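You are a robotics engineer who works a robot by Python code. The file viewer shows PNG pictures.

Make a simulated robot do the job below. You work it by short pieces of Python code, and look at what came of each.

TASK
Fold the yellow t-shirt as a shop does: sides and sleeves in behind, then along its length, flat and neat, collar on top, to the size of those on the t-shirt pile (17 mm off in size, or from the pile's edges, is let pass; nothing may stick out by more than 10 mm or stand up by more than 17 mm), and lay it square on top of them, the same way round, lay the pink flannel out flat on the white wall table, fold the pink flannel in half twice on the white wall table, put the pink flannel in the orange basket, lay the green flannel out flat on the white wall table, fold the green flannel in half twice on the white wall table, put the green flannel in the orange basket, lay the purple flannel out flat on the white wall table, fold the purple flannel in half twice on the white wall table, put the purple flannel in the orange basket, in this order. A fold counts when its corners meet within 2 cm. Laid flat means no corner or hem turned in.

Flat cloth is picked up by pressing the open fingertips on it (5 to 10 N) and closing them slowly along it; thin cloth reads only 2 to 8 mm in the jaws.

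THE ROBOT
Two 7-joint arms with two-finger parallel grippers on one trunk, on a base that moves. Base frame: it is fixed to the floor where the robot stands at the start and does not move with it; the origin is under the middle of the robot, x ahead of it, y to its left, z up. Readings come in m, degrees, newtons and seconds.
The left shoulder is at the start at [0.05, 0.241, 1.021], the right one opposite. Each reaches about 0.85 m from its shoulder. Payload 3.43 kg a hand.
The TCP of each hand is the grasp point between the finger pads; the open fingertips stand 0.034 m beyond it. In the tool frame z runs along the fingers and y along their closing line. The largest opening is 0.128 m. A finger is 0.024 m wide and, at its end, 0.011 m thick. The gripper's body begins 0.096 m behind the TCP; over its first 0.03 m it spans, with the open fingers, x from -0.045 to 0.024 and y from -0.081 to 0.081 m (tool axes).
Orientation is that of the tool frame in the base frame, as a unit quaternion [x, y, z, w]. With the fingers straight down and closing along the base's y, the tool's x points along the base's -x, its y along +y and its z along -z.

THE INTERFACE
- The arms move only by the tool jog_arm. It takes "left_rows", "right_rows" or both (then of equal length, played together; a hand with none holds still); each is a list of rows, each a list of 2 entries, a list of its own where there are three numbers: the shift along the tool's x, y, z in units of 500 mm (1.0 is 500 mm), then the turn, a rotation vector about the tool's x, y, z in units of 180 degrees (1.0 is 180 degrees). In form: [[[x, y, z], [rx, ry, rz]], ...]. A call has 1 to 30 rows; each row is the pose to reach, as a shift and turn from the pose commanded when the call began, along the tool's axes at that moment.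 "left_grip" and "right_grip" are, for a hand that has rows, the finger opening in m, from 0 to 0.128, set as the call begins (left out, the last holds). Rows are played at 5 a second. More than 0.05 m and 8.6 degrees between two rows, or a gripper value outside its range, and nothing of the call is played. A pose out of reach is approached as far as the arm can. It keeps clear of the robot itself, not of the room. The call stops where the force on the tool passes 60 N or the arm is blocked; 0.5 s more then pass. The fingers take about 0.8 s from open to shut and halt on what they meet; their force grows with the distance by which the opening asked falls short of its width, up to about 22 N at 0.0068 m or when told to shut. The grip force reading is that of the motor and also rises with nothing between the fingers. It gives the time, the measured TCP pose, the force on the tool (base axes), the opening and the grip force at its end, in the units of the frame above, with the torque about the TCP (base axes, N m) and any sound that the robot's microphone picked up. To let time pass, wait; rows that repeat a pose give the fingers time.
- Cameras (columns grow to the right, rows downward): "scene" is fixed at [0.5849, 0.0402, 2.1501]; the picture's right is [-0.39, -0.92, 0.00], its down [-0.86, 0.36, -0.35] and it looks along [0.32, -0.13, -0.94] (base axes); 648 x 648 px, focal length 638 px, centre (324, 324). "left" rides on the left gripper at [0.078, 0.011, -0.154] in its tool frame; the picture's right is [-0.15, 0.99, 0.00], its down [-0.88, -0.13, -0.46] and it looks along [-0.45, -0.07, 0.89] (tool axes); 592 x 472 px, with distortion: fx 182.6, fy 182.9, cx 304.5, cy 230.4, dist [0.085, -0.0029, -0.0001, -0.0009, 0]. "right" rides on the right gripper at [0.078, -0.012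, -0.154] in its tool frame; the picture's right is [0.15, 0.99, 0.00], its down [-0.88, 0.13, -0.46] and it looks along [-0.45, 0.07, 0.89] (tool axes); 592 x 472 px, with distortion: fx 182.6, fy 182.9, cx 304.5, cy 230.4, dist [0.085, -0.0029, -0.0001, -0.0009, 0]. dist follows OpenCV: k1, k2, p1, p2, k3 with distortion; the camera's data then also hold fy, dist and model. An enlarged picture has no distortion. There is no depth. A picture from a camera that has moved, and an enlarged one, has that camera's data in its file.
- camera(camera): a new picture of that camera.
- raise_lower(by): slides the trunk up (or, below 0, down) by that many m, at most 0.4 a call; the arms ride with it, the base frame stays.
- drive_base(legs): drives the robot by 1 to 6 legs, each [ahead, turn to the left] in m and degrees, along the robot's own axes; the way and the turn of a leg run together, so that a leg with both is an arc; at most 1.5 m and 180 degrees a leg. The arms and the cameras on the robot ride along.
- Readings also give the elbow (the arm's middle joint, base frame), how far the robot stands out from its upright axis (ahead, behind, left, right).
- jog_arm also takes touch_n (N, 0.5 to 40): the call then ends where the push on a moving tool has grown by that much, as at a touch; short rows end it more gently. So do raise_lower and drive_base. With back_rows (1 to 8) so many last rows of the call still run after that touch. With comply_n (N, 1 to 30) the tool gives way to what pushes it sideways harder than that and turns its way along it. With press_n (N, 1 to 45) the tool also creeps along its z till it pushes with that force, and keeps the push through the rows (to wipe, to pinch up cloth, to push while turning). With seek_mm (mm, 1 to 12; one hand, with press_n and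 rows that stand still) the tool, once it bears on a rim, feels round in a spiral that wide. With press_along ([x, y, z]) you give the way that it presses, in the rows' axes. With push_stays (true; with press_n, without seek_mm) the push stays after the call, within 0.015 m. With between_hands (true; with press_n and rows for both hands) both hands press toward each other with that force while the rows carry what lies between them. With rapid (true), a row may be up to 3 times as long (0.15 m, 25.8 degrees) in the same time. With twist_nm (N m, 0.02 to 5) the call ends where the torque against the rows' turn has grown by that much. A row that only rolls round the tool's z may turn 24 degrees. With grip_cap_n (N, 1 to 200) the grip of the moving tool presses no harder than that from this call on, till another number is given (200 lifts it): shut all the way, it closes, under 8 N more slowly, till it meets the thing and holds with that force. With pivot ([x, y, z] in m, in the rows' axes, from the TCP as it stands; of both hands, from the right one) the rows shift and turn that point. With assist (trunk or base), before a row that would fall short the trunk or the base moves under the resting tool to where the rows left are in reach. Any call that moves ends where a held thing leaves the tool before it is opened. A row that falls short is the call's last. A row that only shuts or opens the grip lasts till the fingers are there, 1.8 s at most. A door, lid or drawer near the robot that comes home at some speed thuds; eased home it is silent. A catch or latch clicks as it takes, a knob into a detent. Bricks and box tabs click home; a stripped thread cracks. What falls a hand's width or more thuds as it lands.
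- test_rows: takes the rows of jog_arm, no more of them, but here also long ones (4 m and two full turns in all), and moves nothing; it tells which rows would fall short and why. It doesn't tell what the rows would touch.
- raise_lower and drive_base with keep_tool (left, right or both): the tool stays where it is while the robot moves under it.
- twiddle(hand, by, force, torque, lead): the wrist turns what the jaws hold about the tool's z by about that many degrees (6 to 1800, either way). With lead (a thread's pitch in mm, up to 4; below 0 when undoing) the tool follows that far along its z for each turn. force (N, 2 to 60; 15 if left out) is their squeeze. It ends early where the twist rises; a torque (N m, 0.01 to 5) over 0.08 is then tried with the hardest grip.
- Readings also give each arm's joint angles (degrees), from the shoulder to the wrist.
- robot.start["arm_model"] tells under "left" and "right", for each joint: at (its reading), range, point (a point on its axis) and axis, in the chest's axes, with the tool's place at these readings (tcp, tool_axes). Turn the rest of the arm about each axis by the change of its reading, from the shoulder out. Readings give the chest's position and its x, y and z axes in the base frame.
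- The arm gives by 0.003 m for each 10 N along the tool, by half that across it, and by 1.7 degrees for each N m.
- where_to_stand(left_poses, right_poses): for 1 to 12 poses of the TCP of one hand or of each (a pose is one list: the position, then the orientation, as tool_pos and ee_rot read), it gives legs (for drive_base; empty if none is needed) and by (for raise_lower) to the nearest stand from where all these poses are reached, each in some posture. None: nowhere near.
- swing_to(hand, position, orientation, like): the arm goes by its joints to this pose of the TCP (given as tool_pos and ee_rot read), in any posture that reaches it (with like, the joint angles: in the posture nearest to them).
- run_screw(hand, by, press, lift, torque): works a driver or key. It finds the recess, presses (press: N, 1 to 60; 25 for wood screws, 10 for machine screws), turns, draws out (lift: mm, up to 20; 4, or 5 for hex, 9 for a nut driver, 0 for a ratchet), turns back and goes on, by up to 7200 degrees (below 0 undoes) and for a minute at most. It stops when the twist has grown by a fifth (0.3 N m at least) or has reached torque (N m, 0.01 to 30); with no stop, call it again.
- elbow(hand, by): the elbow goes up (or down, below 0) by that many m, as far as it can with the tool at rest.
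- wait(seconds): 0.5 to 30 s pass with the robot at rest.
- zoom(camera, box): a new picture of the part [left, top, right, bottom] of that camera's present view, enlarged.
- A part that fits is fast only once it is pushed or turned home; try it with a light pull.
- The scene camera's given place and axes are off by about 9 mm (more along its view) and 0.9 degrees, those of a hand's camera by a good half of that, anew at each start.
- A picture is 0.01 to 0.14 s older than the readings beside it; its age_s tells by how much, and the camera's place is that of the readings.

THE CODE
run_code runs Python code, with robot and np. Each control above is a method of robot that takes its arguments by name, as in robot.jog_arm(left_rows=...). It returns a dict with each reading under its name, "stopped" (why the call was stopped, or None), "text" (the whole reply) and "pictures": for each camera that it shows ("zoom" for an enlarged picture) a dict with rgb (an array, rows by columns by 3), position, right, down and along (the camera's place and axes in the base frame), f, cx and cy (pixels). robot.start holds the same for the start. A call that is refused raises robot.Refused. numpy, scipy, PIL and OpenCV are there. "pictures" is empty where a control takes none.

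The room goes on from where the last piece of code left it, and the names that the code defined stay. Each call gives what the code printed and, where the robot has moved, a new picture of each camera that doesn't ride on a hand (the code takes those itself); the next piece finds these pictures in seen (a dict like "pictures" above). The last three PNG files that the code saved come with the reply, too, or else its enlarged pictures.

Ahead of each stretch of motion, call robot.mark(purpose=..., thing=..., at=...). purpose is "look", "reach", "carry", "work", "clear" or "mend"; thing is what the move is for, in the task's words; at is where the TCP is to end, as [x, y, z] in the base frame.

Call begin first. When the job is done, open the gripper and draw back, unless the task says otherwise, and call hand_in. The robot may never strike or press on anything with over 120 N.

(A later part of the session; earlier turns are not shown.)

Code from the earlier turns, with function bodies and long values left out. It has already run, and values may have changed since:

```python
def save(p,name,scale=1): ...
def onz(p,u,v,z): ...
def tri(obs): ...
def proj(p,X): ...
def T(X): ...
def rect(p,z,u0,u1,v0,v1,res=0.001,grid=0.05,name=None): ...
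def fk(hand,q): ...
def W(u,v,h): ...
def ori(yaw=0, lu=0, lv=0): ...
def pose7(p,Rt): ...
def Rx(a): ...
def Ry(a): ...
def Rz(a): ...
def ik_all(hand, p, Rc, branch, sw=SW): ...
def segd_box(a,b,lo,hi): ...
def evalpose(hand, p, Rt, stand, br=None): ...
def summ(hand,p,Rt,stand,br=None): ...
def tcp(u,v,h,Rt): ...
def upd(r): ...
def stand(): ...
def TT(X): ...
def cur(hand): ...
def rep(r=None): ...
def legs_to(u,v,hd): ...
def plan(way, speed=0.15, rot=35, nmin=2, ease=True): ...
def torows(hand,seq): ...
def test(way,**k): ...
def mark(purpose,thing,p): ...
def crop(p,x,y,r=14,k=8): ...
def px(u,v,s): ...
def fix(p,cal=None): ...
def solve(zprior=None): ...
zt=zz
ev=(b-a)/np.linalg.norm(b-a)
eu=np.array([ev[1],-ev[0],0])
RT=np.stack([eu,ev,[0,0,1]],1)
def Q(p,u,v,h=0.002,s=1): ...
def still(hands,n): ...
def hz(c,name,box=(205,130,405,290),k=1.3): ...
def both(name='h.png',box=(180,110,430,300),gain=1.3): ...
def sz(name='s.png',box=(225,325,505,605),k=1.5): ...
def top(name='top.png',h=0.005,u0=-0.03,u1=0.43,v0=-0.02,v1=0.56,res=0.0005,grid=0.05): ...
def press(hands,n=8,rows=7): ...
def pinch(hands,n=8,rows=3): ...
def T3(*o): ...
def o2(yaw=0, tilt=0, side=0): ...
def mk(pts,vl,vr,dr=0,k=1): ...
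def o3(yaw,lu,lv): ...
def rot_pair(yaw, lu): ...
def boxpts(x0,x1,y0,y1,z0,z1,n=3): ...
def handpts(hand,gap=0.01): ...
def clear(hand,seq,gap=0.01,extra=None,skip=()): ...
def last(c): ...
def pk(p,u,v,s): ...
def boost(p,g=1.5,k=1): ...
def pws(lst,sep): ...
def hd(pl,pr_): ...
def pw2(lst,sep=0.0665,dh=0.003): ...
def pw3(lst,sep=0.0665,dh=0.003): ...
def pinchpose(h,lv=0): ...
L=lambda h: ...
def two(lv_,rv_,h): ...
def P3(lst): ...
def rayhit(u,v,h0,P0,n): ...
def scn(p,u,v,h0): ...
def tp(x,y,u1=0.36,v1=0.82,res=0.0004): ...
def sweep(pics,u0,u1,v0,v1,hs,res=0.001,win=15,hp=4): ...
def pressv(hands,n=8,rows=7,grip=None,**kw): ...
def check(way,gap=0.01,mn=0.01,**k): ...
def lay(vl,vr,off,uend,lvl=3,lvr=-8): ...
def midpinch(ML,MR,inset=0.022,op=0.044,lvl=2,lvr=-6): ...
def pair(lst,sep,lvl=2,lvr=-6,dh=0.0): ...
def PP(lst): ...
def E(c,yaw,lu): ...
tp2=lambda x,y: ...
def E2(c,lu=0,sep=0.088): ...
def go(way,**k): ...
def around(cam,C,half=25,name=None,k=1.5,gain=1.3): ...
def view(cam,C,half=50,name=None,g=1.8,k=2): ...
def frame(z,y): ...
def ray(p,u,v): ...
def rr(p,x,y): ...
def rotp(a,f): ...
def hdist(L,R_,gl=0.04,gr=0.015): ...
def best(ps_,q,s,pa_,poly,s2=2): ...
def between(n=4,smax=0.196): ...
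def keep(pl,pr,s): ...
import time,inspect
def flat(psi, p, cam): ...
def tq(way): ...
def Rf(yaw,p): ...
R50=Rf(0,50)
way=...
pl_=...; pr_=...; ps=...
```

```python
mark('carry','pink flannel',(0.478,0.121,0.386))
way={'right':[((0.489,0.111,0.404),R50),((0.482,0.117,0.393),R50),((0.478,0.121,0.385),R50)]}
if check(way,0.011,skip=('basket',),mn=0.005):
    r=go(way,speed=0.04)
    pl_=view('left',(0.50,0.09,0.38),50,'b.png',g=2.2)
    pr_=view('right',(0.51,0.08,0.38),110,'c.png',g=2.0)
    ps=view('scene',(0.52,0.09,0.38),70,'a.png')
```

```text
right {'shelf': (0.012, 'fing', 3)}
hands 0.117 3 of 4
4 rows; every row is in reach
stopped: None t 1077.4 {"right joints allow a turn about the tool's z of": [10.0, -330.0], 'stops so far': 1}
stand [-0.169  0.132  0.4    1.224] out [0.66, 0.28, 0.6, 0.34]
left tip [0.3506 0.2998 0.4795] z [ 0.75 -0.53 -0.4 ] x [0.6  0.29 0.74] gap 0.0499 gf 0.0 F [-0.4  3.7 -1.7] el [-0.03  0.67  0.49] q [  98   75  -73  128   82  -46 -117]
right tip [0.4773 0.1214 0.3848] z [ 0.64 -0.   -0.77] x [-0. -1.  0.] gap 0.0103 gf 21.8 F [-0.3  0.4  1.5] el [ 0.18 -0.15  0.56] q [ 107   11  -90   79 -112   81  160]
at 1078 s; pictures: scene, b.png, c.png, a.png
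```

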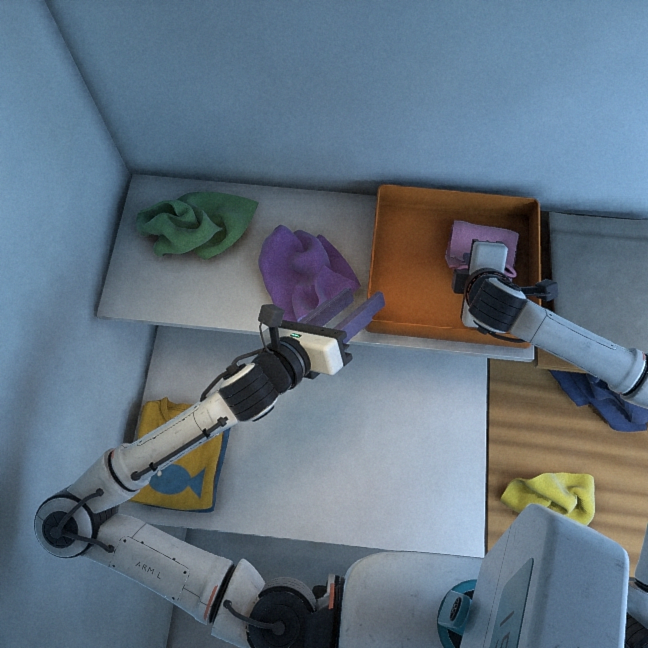

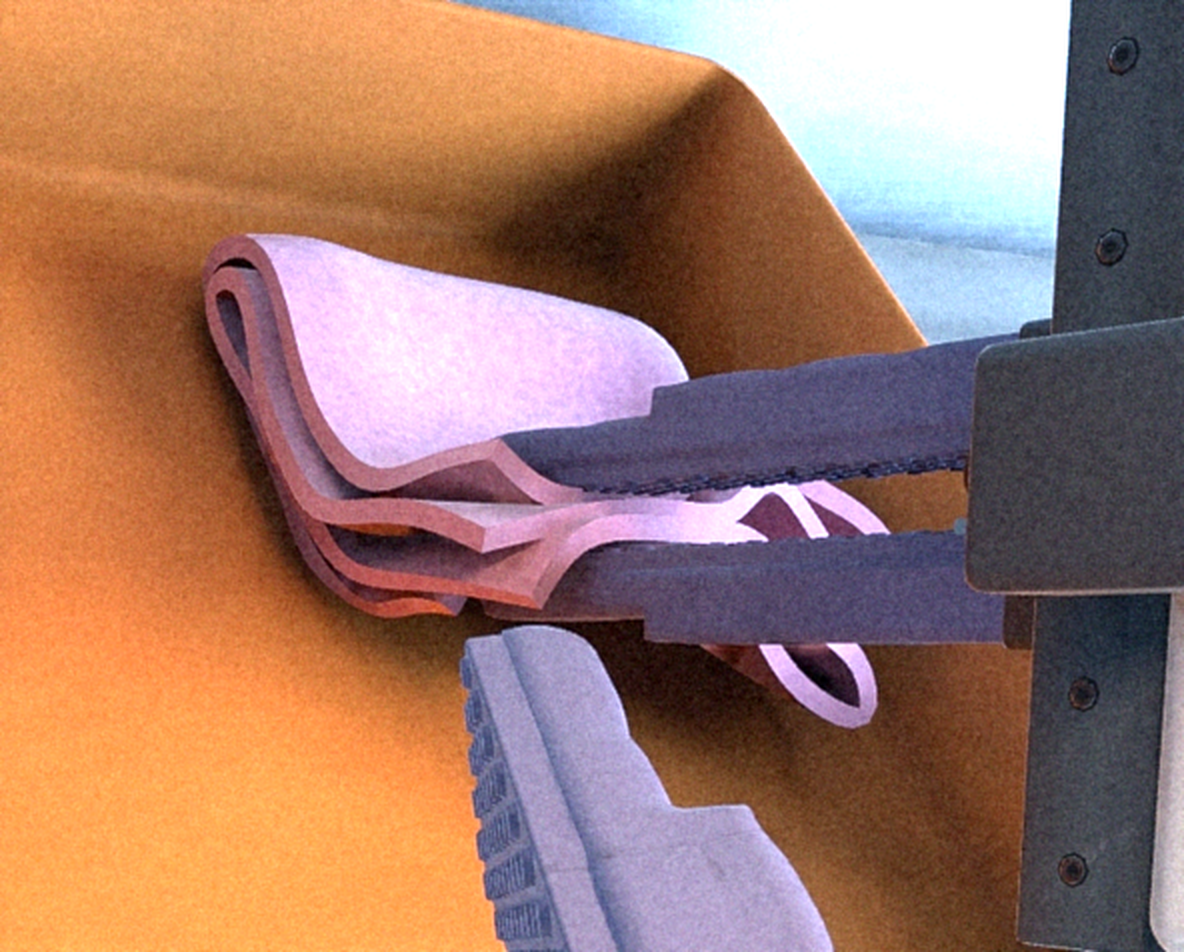

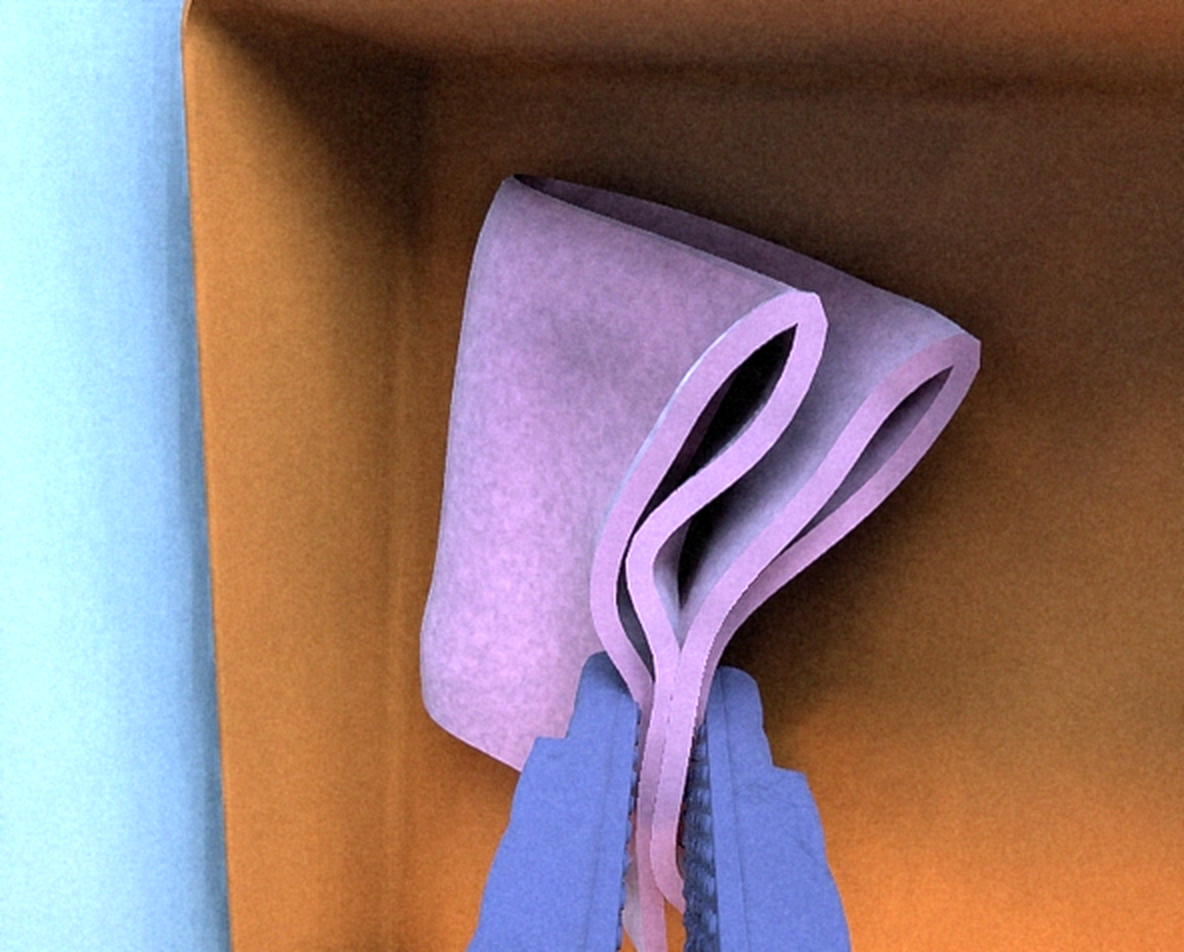

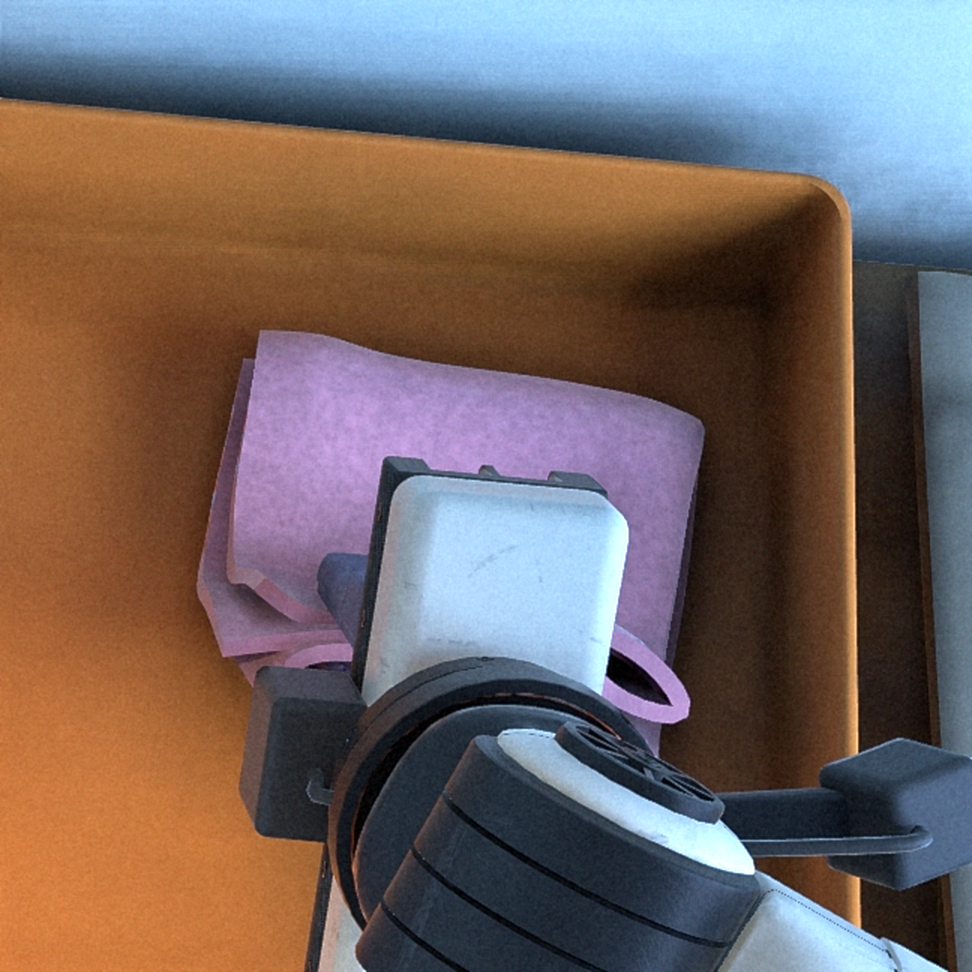

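```python
mark('clear','pink flannel',(0.41,0.12,0.43))
way={'right':[((0.477,0.1215,0.386),R50),((0.468,0.122,0.387),R50),((0.44,0.123,0.393),Rf(5,50)),((0.42,0.12,0.43),Rf(18,50))]}
if check(way,0.028,skip=('basket',),mn=0.004):
    r=go(way,speed=[0.003,0.025,0.05,0.08],grip={'right':0.028})
    pl_=view('left',(0.49,0.11,0.38),50,'b.png',g=2.2)
    pr_=view('right',(0.49,0.11,0.38),90,'c.png',g=2.0)
    ps=view('scene',(0.51,0.10,0.38),55,'a.png')
```

```text
right {'shelf': (0.009, 'fing', 0)}
hands 0.109 0 of 6
6 rows; every row is in reach
stopped: None t 1080.5 {"right joints allow a turn about the tool's z of": [30.0, -320.0], 'stops so far': 1}
stand [-0.169  0.132  0.4    1.224] out [0.61, 0.28, 0.6, 0.41]
left tip [0.3505 0.2997 0.4796] z [ 0.75 -0.53 -0.4 ] x [0.6  0.29 0.74] gap 0.0499 gf 0.1 F [ 0.4  2.2 -1.3] el [-0.03  0.67  0.49] q [  99   75  -73  128   82  -46 -117]
right tip [0.4199 0.1187 0.4302] z [ 0.61  0.2  -0.76] x [ 0.31 -0.95  0.  ] gap 0.0283 gf 0.1 F [1.1 0.4 1.4] el [ 0.16 -0.21  0.57] q [ 110   23  -85   94 -103   78  146]
at 1081 s; pictures: scene, b.png, c.png, a.png
```

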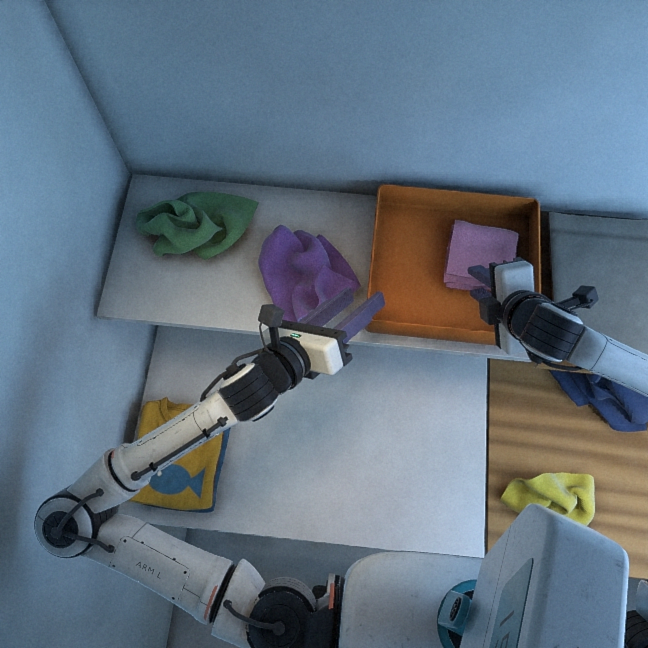

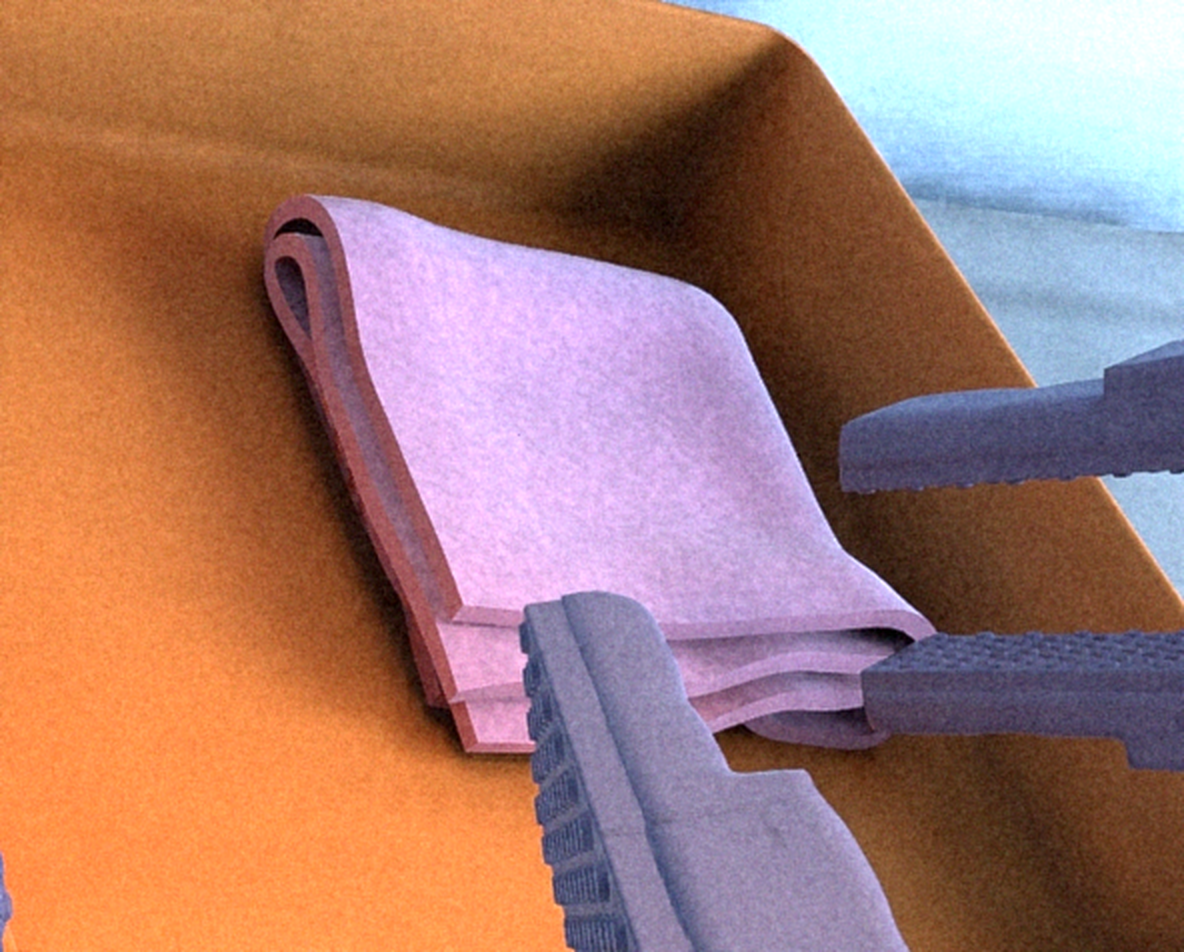

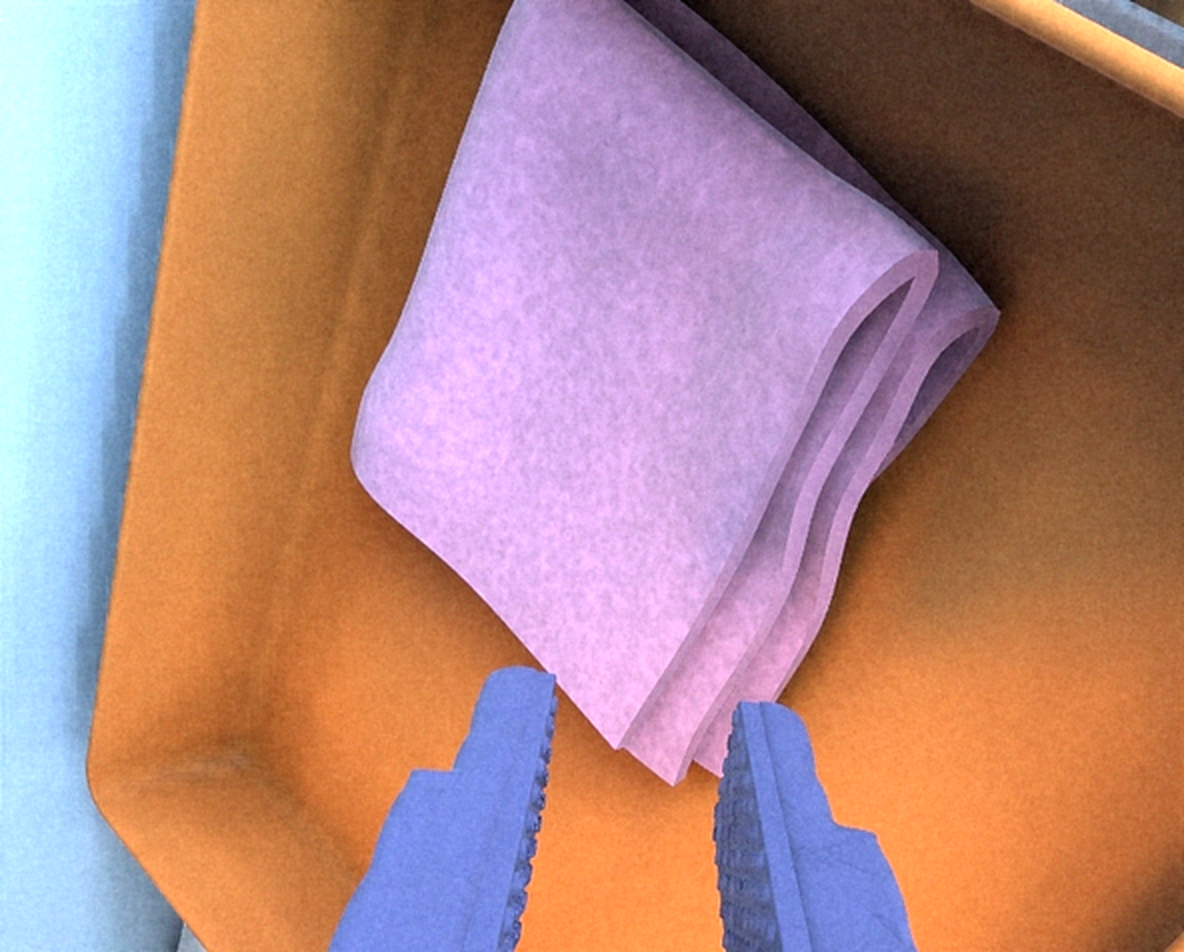

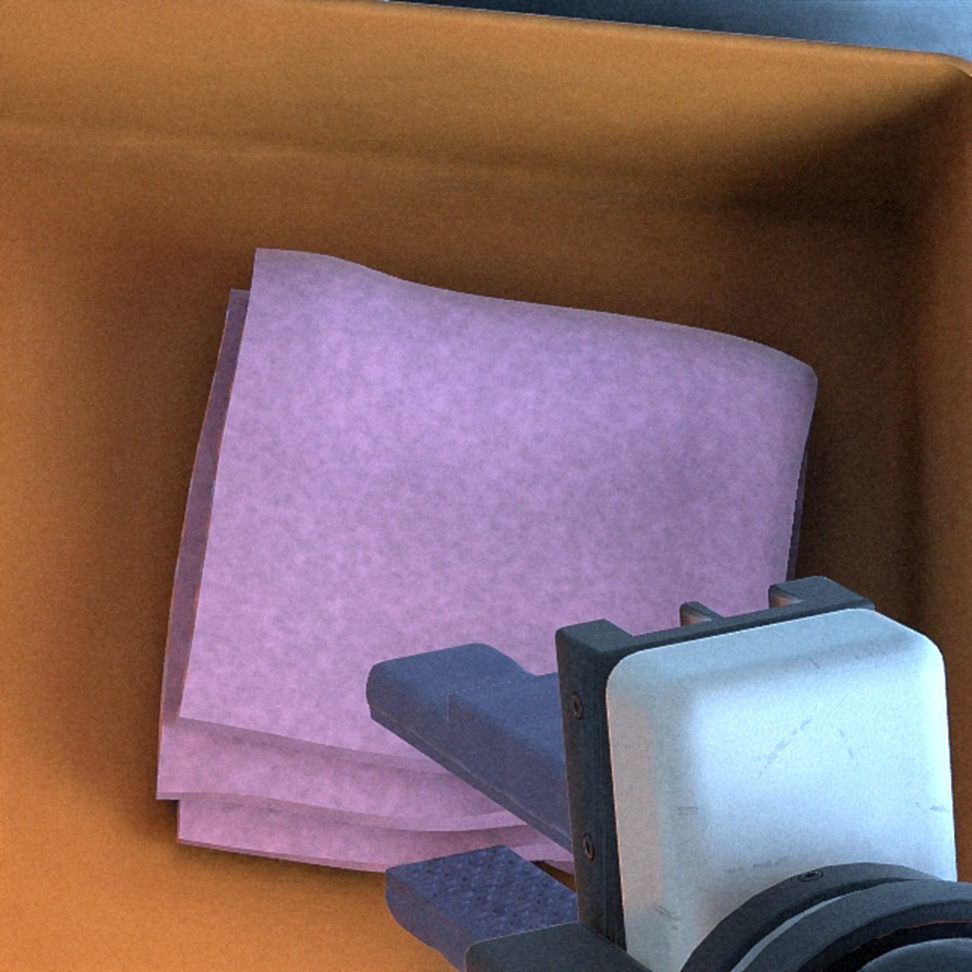

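```python
c4=T3(pk(pl_,464,606,2),pk(ps,181,708,1.5));c3=T3(pk(pl_,456,692,2),pk(ps,158,790,1.5));c2=T3(pk(pl_,474,742,2),pk(ps,179,835,1.5))
print(c4,c3,c2)
print(T3(pk(pl_,464,606,2),pk(pr_,614,746,2)),T3(pk(pl_,456,692,2),pk(pr_,673,783,2)))
print('L1',Q(pl_,430,700,c2[0][2]-0.0055,2), 'L2',Q(pl_,474,742,c2[0][2],2))
pl2=view('left',tuple(c3[0]),20,'b.png',g=2.4)
```

```text
(array([0.4571, 0.161 , 0.3783]), [0.0003, 0.0003]) (array([0.4436, 0.1637, 0.3695]), [0.0011, 0.0011]) (array([0.4376, 0.1579, 0.3623]), [0.0011, 0.0011])
(array([0.4569, 0.1612, 0.3783]), [0.0004, 0.0004]) (array([0.4439, 0.1639, 0.3696]), [0.0007, 0.0007])
L1 [0.4529 0.1578 0.3568] L2 [0.4389 0.1578 0.3623]
at 1081 s; pictures: b.png
```

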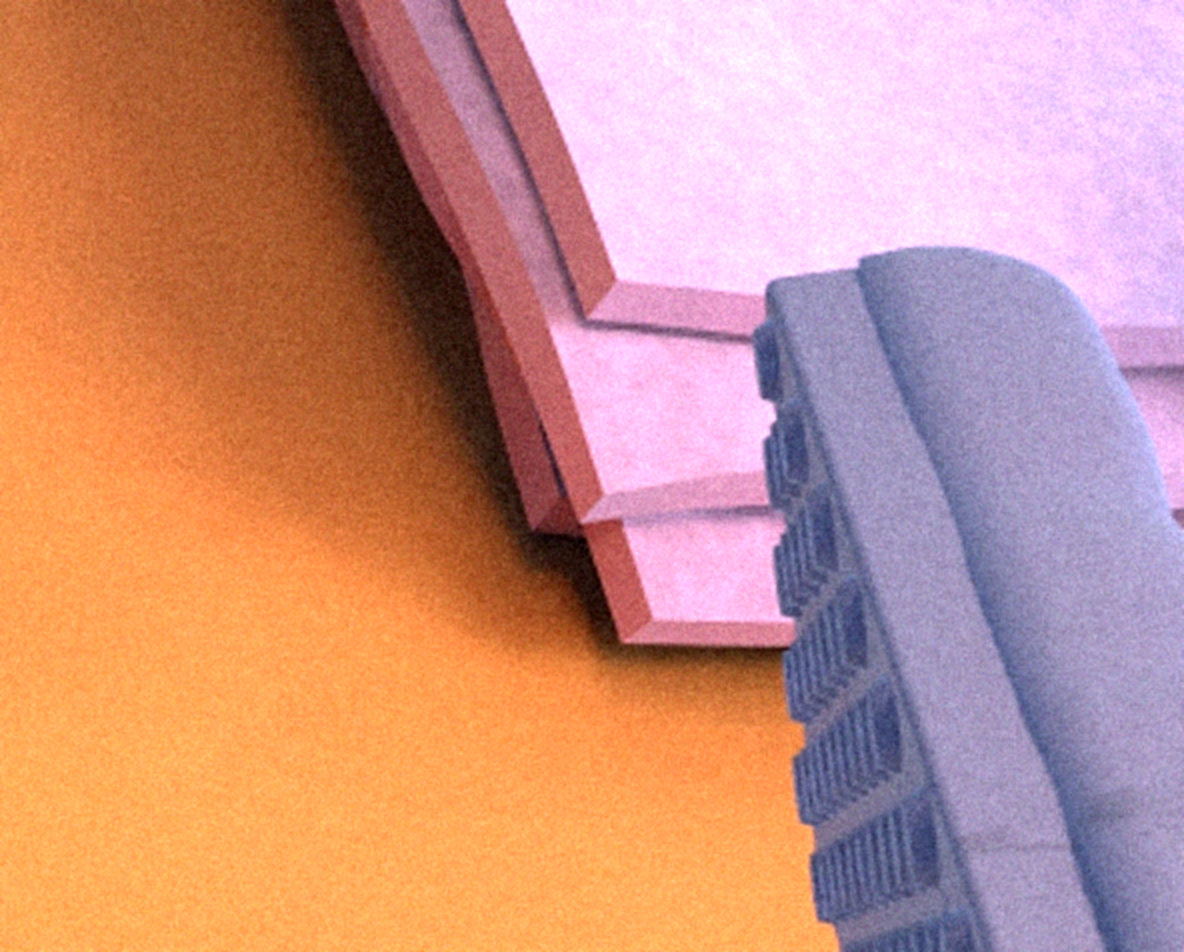

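```python
mark('mend','pink flannel',(0.475,0.145,0.383))
R15=Rf(15,52)
way={'right':[((0.465,0.14,0.415),R15),((0.487,0.146,0.396),R15),((0.487,0.146,0.3825),R15),((0.478,0.146,0.3825),R15),((0.476,0.145,0.395),R15),((0.43,0.11,0.44),Rf(18,50))]}
if check(way,0.0,skip=('basket',),mn=0.004):
    r=go({'right':way['right'][:3]},speed=[0.08,0.06,0.025],grip={'right':0.0})
    pl_=view('left',(0.46,0.15,0.375),30,'b.png',g=2.2)
    r=go({'right':way['right'][3:]},speed=[0.012,0.03,0.1])
    pl2=view('left',(0.45,0.16,0.37),22,'c.png',g=2.2)
    ps=view('scene',(0.51,0.10,0.38),55,'a.png')
```

```text
right {'shelf': (0.016, 'fing', 4)}
hands 0.126 4 of 9
9 rows; every row is in reach
stopped: None t 1083.0 {"right joints allow a turn about the tool's z of": [30.0, -310.0], 'stops so far': 1}
stand [-0.169  0.132  0.4    1.224] out [0.67, 0.28, 0.6, 0.35]
left tip [0.3506 0.2999 0.4795] z [ 0.75 -0.53 -0.4 ] x [0.6  0.29 0.74] gap 0.0499 gf 0.1 F [-0.2  2.5 -2.2] el [-0.03  0.67  0.49] q [  99   75  -73  128   82  -46 -117]
right tip [0.4868 0.1465 0.3821] z [ 0.6   0.16 -0.79] x [ 0.26 -0.97 -0.  ] gap 0.0 gf 15.6 F [-0.6  1.1  0.5] el [ 0.18 -0.16  0.55] q [ 105   12  -88   75 -106   74  141]
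stopped: None t 1085.9 {"right joints allow a turn about the tool's z of": [30.0, -310.0], 'stops so far': 1}
stand [-0.169  0.132  0.4    1.224] out [0.61, 0.28, 0.6, 0.41]
left tip [0.3507 0.2999 0.4794] z [ 0.75 -0.53 -0.4 ] x [0.6  0.29 0.74] gap 0.0499 gf 0.0 F [-1.1  2.  -2. ] el [-0.03  0.67  0.49] q [  99   75  -73  128   82  -46 -117]
right tip [0.4297 0.1097 0.4401] z [ 0.61  0.19 -0.77] x [ 0.31 -0.95  0.  ] gap 0.0 gf 15.6 F [0.5 1.2 0.7] el [ 0.16 -0.21  0.57] q [ 111   24  -84   92 -102   79  144]
at 1086 s; pictures: scene, b.png, c.png, a.png
```

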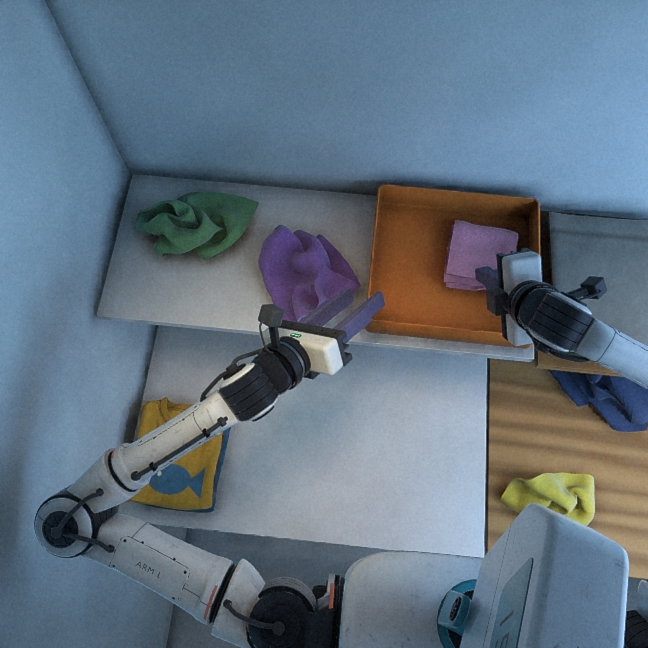

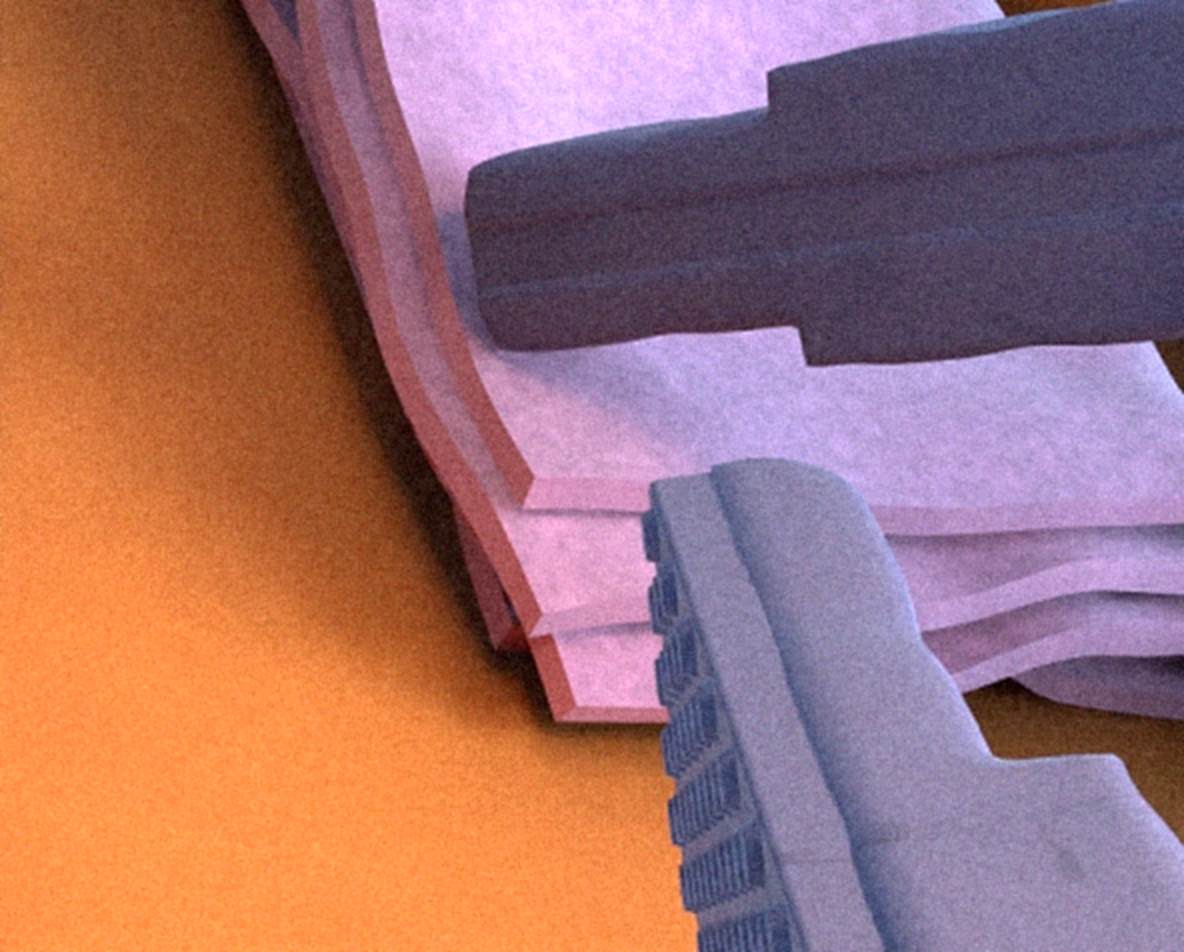

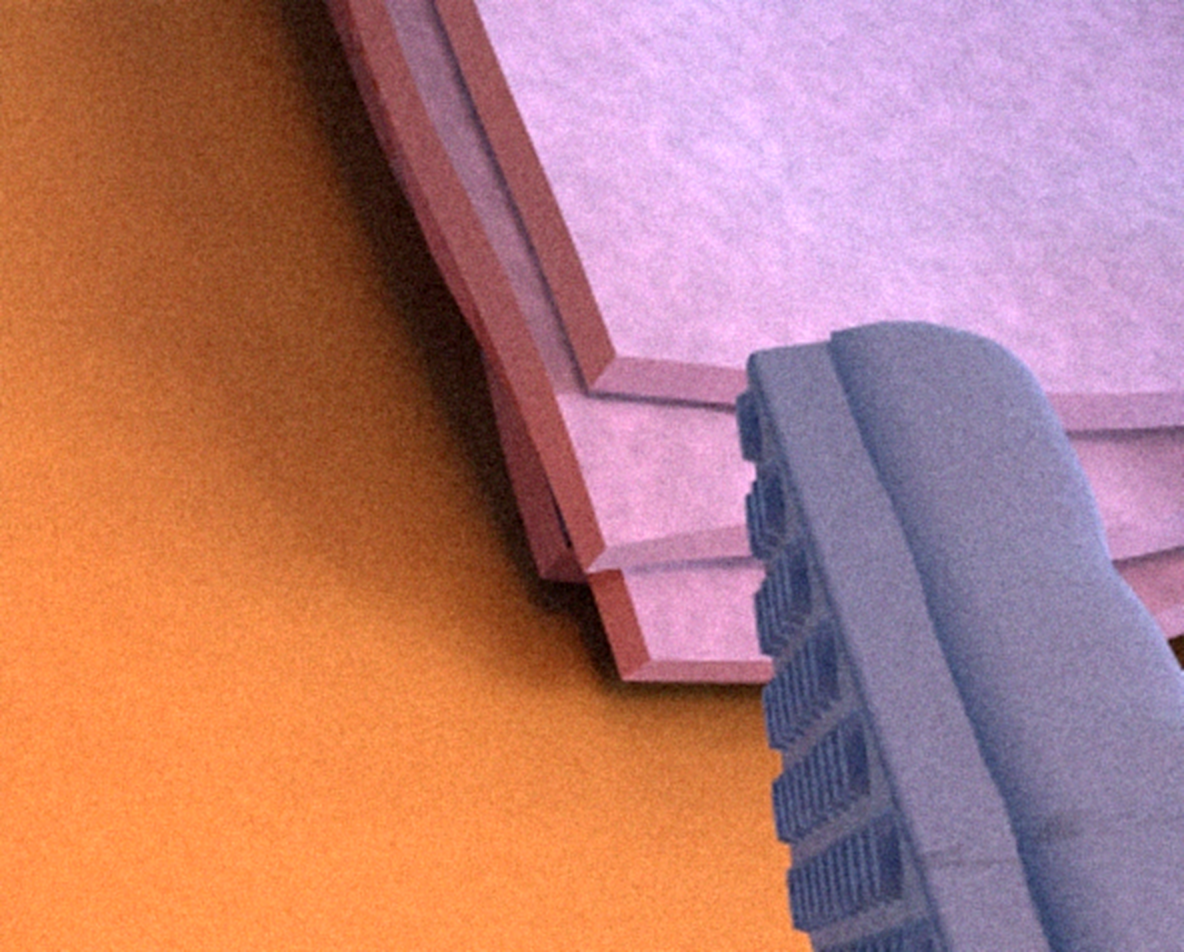

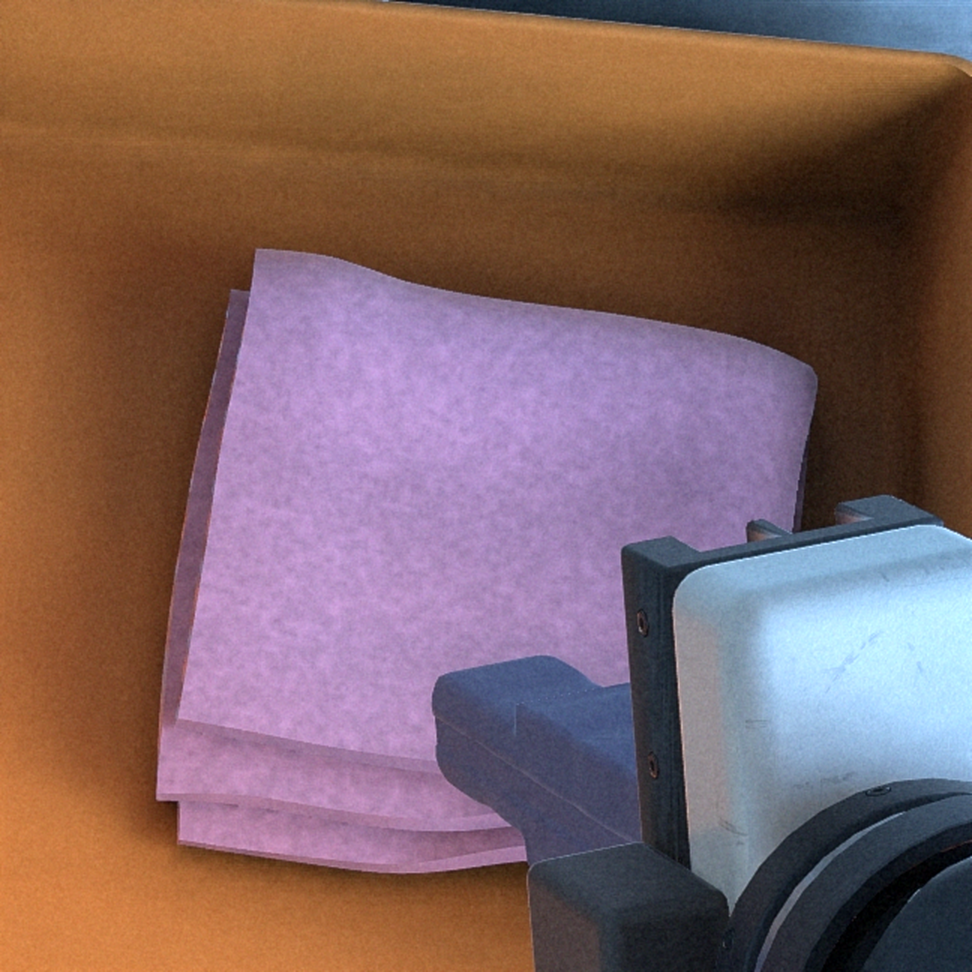

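```python
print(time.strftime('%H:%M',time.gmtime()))
pg=view('scene',(0.52,0.62,0.38),68,'a.png')
pp=view('scene',(0.44,0.40,0.38),62,'b.png')
pl_=view('left',(0.52,0.60,0.38),70,'c.png')
```

```text
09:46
Traceback (most recent call last):
  File "code356", line 4, in <module>
    pl_=view('left',(0.52,0.60,0.38),70,'c.png')
  File "code283", line 10, in view
    p=hz(cam,None,bx)
  File "code15", line 5, in hz
    p=robot.zoom(camera=c,box=list(box))['pictures']['zoom'];p['who']=c;p['tool']=(np.array(ST[c+'_tool_pos']),Rot.from_quat(ST[c+'_ee_rot']).as_matrix(),ST[c+'_finger_gap'])
      ~~~~~~~~~~^^^^^^^^^^^^^^^^^^^^^^^^
Refused: -84 is not a number from 0 to 592
at 1086 s; pictures: a.png, b.png
```

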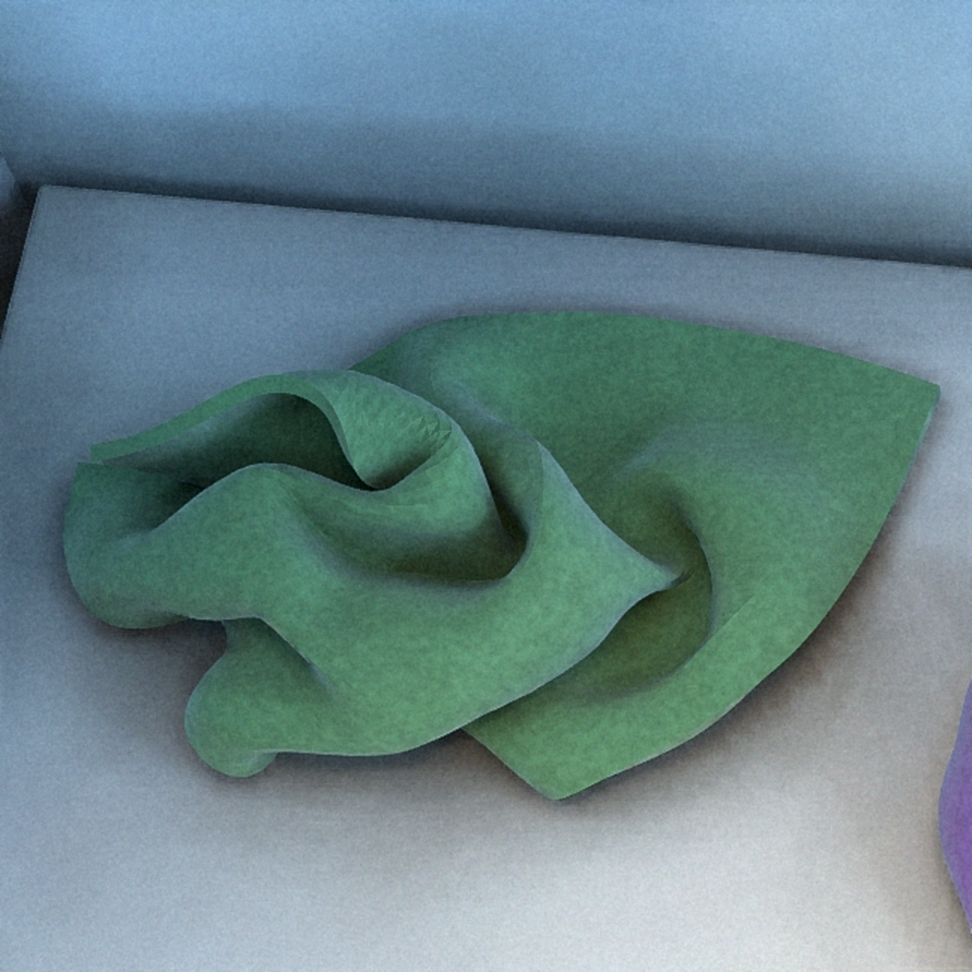

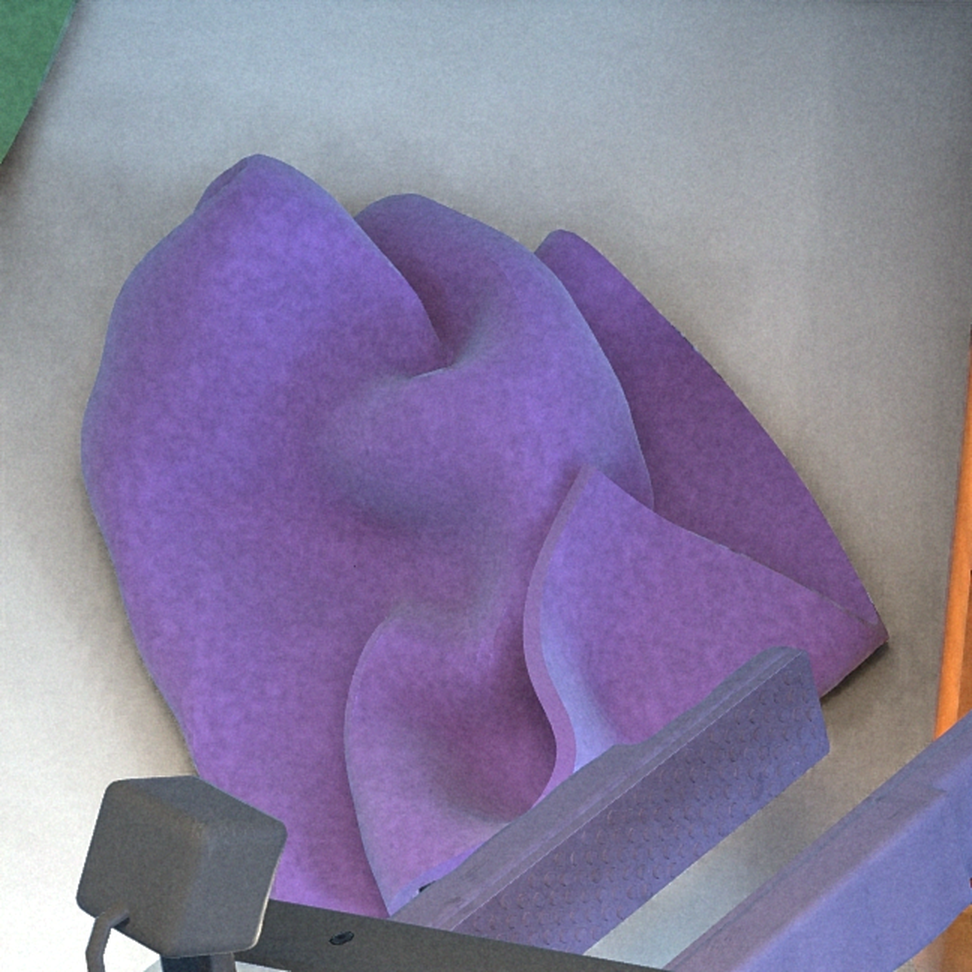

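```python
A=Q(pg,938,385,0.361,1.5);print(A,Q(pg,905,480,0.361,1.5),Q(pg,850,590,0.361,1.5),Q(pg,830,355,0.361,1.5),Q(pg,700,322,0.361,1.5))
RgA=Rz(np.radians(-14))@ori(180,-30,-2)
mark('reach','green flannel',(0.563,0.54,0.375))
way={'left':[((0.42,0.40,0.49),ori(188,-48,18)),((0.52,0.51,0.45),ori(175,-35,7)),((0.555,0.538,0.40),RgA),((0.562,0.54,0.378),RgA)],
 'right':[((0.39,0.10,0.47),Rz(np.radians(30))@Ry(np.radians(45))@Rx(np.radians(-20))@flat(0,0,-1)),((0.31,0.08,0.485),Rz(np.radians(55))@Ry(np.radians(35))@Rx(np.radians(-55))@flat(0,0,-1)),((0.25,0.07,0.47),o2(-105,62)),((0.23,0.07,0.46),o2(-100,64))]}
if check(way,0.036,skip=('basket',),mn=0.005):
    r=go(way,grip={'left':0.036,'right':0.05})
    pl_=view('left',(0.565,0.535,0.36),60,'c.png',g=2.2)
```

```text
[0.5749 0.5149 0.361 ] [ 0.8439 -0.21    0.361 ] [ 0.8102 -0.2006  0.361 ] [ 0.8793 -0.1848  0.361 ] [ 0.8858 -0.1491  0.361 ]
left {'shelf': (0.009, 'fing', 46), 'back': (0.0, 'fing', 0)}
right {'back': (0.0, 'fing', 0)}
hands 0.126 12 of 47
47 rows; left hand would fall short: row 7, 8, 9, 10, 11, 12, 13, 14, 15, 16, 17, 18, 19, 20, 21, 22, 23, 24, 25, 26, 27, 28, 29, 30 (row 7: joint 6, 7 at its end (1 is at the shoulder); short by 0.02 m and 0.0 degrees; no clear posture reaches the last pose from here; with assist the robot looks for a place from which the rows are in reach)
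right hand would fall short: row 5, 6, 7, 8, 9, 10, 11, 12, 13, 14, 15, 16, 17, 18, 19, 20, 21, 22, 23, 24, 25, 26, 27, 28, 29, 30 (row 5: the arm would meet the robot's body; short by 0.015 m and 0.0 degrees; no clear posture reaches the last pose from here; with assist the robot looks for a place from which the rows are in reach)
*** NOT OK
at 1086 s; pictures: scene
```

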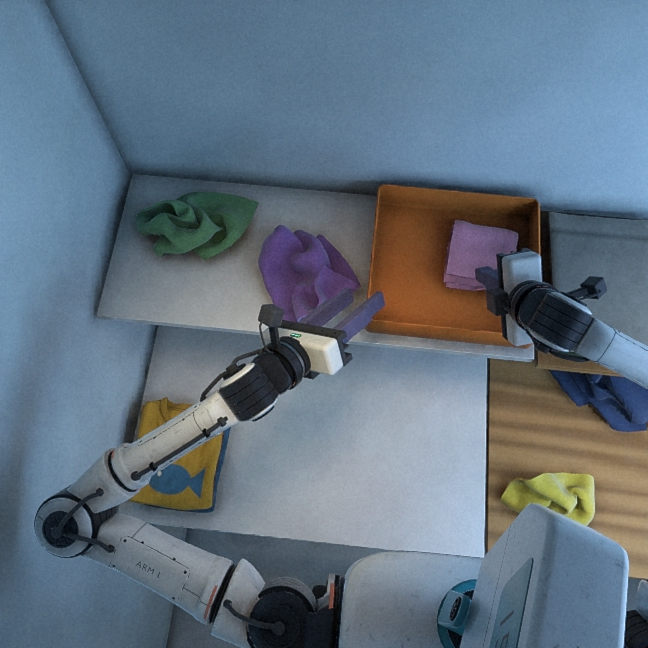

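```python
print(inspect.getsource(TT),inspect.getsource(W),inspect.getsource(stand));print(A,RT)
used=set()
import types
for k,v in list(globals().items()):
    if isinstance(v,types.FunctionType):
        def names(c):
            s=set(c.co_names)
            for x in c.co_consts:
                if hasattr(x,'co_names'): s|=names(x)
            return s
        used|={x for x in names(v.__code__) if x in globals() and not callable(globals()[x]) and not isinstance(globals()[x],types.ModuleType)}
print(sorted(used))
```

```text
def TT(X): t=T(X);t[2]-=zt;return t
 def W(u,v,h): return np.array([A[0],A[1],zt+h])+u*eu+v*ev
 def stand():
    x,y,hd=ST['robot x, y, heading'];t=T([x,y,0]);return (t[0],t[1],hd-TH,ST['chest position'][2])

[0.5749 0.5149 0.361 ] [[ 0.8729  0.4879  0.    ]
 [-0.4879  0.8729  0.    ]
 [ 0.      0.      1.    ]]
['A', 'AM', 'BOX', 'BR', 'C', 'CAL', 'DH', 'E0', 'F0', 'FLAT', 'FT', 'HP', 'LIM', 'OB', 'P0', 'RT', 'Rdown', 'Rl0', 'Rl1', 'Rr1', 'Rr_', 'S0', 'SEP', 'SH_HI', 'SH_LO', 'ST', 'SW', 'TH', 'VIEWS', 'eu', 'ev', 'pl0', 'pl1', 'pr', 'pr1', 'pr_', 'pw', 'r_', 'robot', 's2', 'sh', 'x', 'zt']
at 1086 s; pictures: none, as the robot has not moved
```

```python
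GA=A.copy()
Xw=onz(fix(pg),*px(938,385,1.5),zt+0.361)
A=np.array(Xw)-GA[0]*eu-GA[1]*ev
print(A, 'len needed?')
A=np.array([A[0],A[1],0.0])
try: print(cur('left')[0],stand(),Q(pg,938,385,0.361,1.5))
except Exception as ex: print(ex)
```

```text
[ 0.4795 -0.2673  1.1185] len needed?
[0.3507 0.2999 0.4794] (np.float64(-0.16943710015263716), np.float64(0.13237143056496226), np.float64(0.40015256890702844), 1.2238) [0.5749 0.5149 0.361 ]
at 1086 s; pictures: none, as the robot has not moved
```

```python
A[2]=zt
print(cur('left')[0],Q(pg,905,480,0.361,1.5),Q(pg,850,590,0.361,1.5),Q(pg,830,355,0.361,1.5),Q(pg,700,322,0.361,1.5))
mark('reach','green flannel',(0.563,0.54,0.375))
if check(way,0.036,skip=('basket',),mn=0.005):
    r=go(way,grip={'left':0.036,'right':0.05})
    pl_=view('left',(0.565,0.535,0.36),60,'c.png',g=2.2)
```

```text
[0.3507 0.2999 0.4794] [0.5456 0.5193 0.361 ] [0.5118 0.5287 0.361 ] [0.581  0.5445 0.361 ] [0.5874 0.5802 0.361 ]
left {'shelf': (0.009, 'fing', 22), 'back': (0.029, 'fing', 22)}
right {}
hands 0.161 0 of 23
23 rows; left hand would fall short: row 14, 15, 16, 17, 18, 19, 20, 21, 22, 23 (row 14: joint 7 at its end (1 is at the shoulder); short by 0.011 m and 2.0 degrees; another posture of the arm reaches the last pose; with assist the robot looks for a place from which the rows are in reach)
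*** NOT OK
at 1086 s; pictures: scene
```

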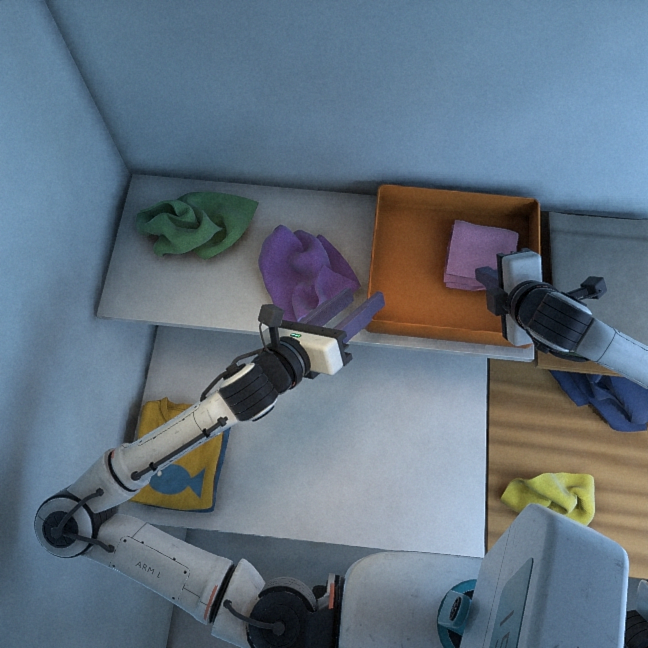

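```python
for dy,lu in[(-7,-30),(-7,-38),(0,-30),(0,-38),(7,-32),(14,-32)]:
    RgA=Rz(np.radians(dy))@ori(180,lu,-2)
    way['left']=[((0.42,0.40,0.49),ori(192,-48,18)),((0.52,0.51,0.45),ori(187+dy,lu-5,7)),((0.555,0.536,0.40),RgA),((0.562,0.537,0.378),RgA)]
    w2={'left':way['left']+[((0.562,0.537,0.36),RgA)]}
    print(dy,lu,tq(w2))
```

```text
-7 -30 row 11: joint 7 at its end (1 is at the shoulder); short by 0.007 m and 1.0 degrees; another posture of the ar
-7 -38 row 12: joint 7 at its end (1 is at the shoulder); short by 0.004 m and 1.0 degrees; another posture of the ar
0 -30 row 13: joint 7 at its end (1 is at the shoulder); short by 0.018 m and 2.0 degrees; another posture of the ar
0 -38 ok
7 -32 ok
14 -32 ok
at 1086 s; pictures: scene
```

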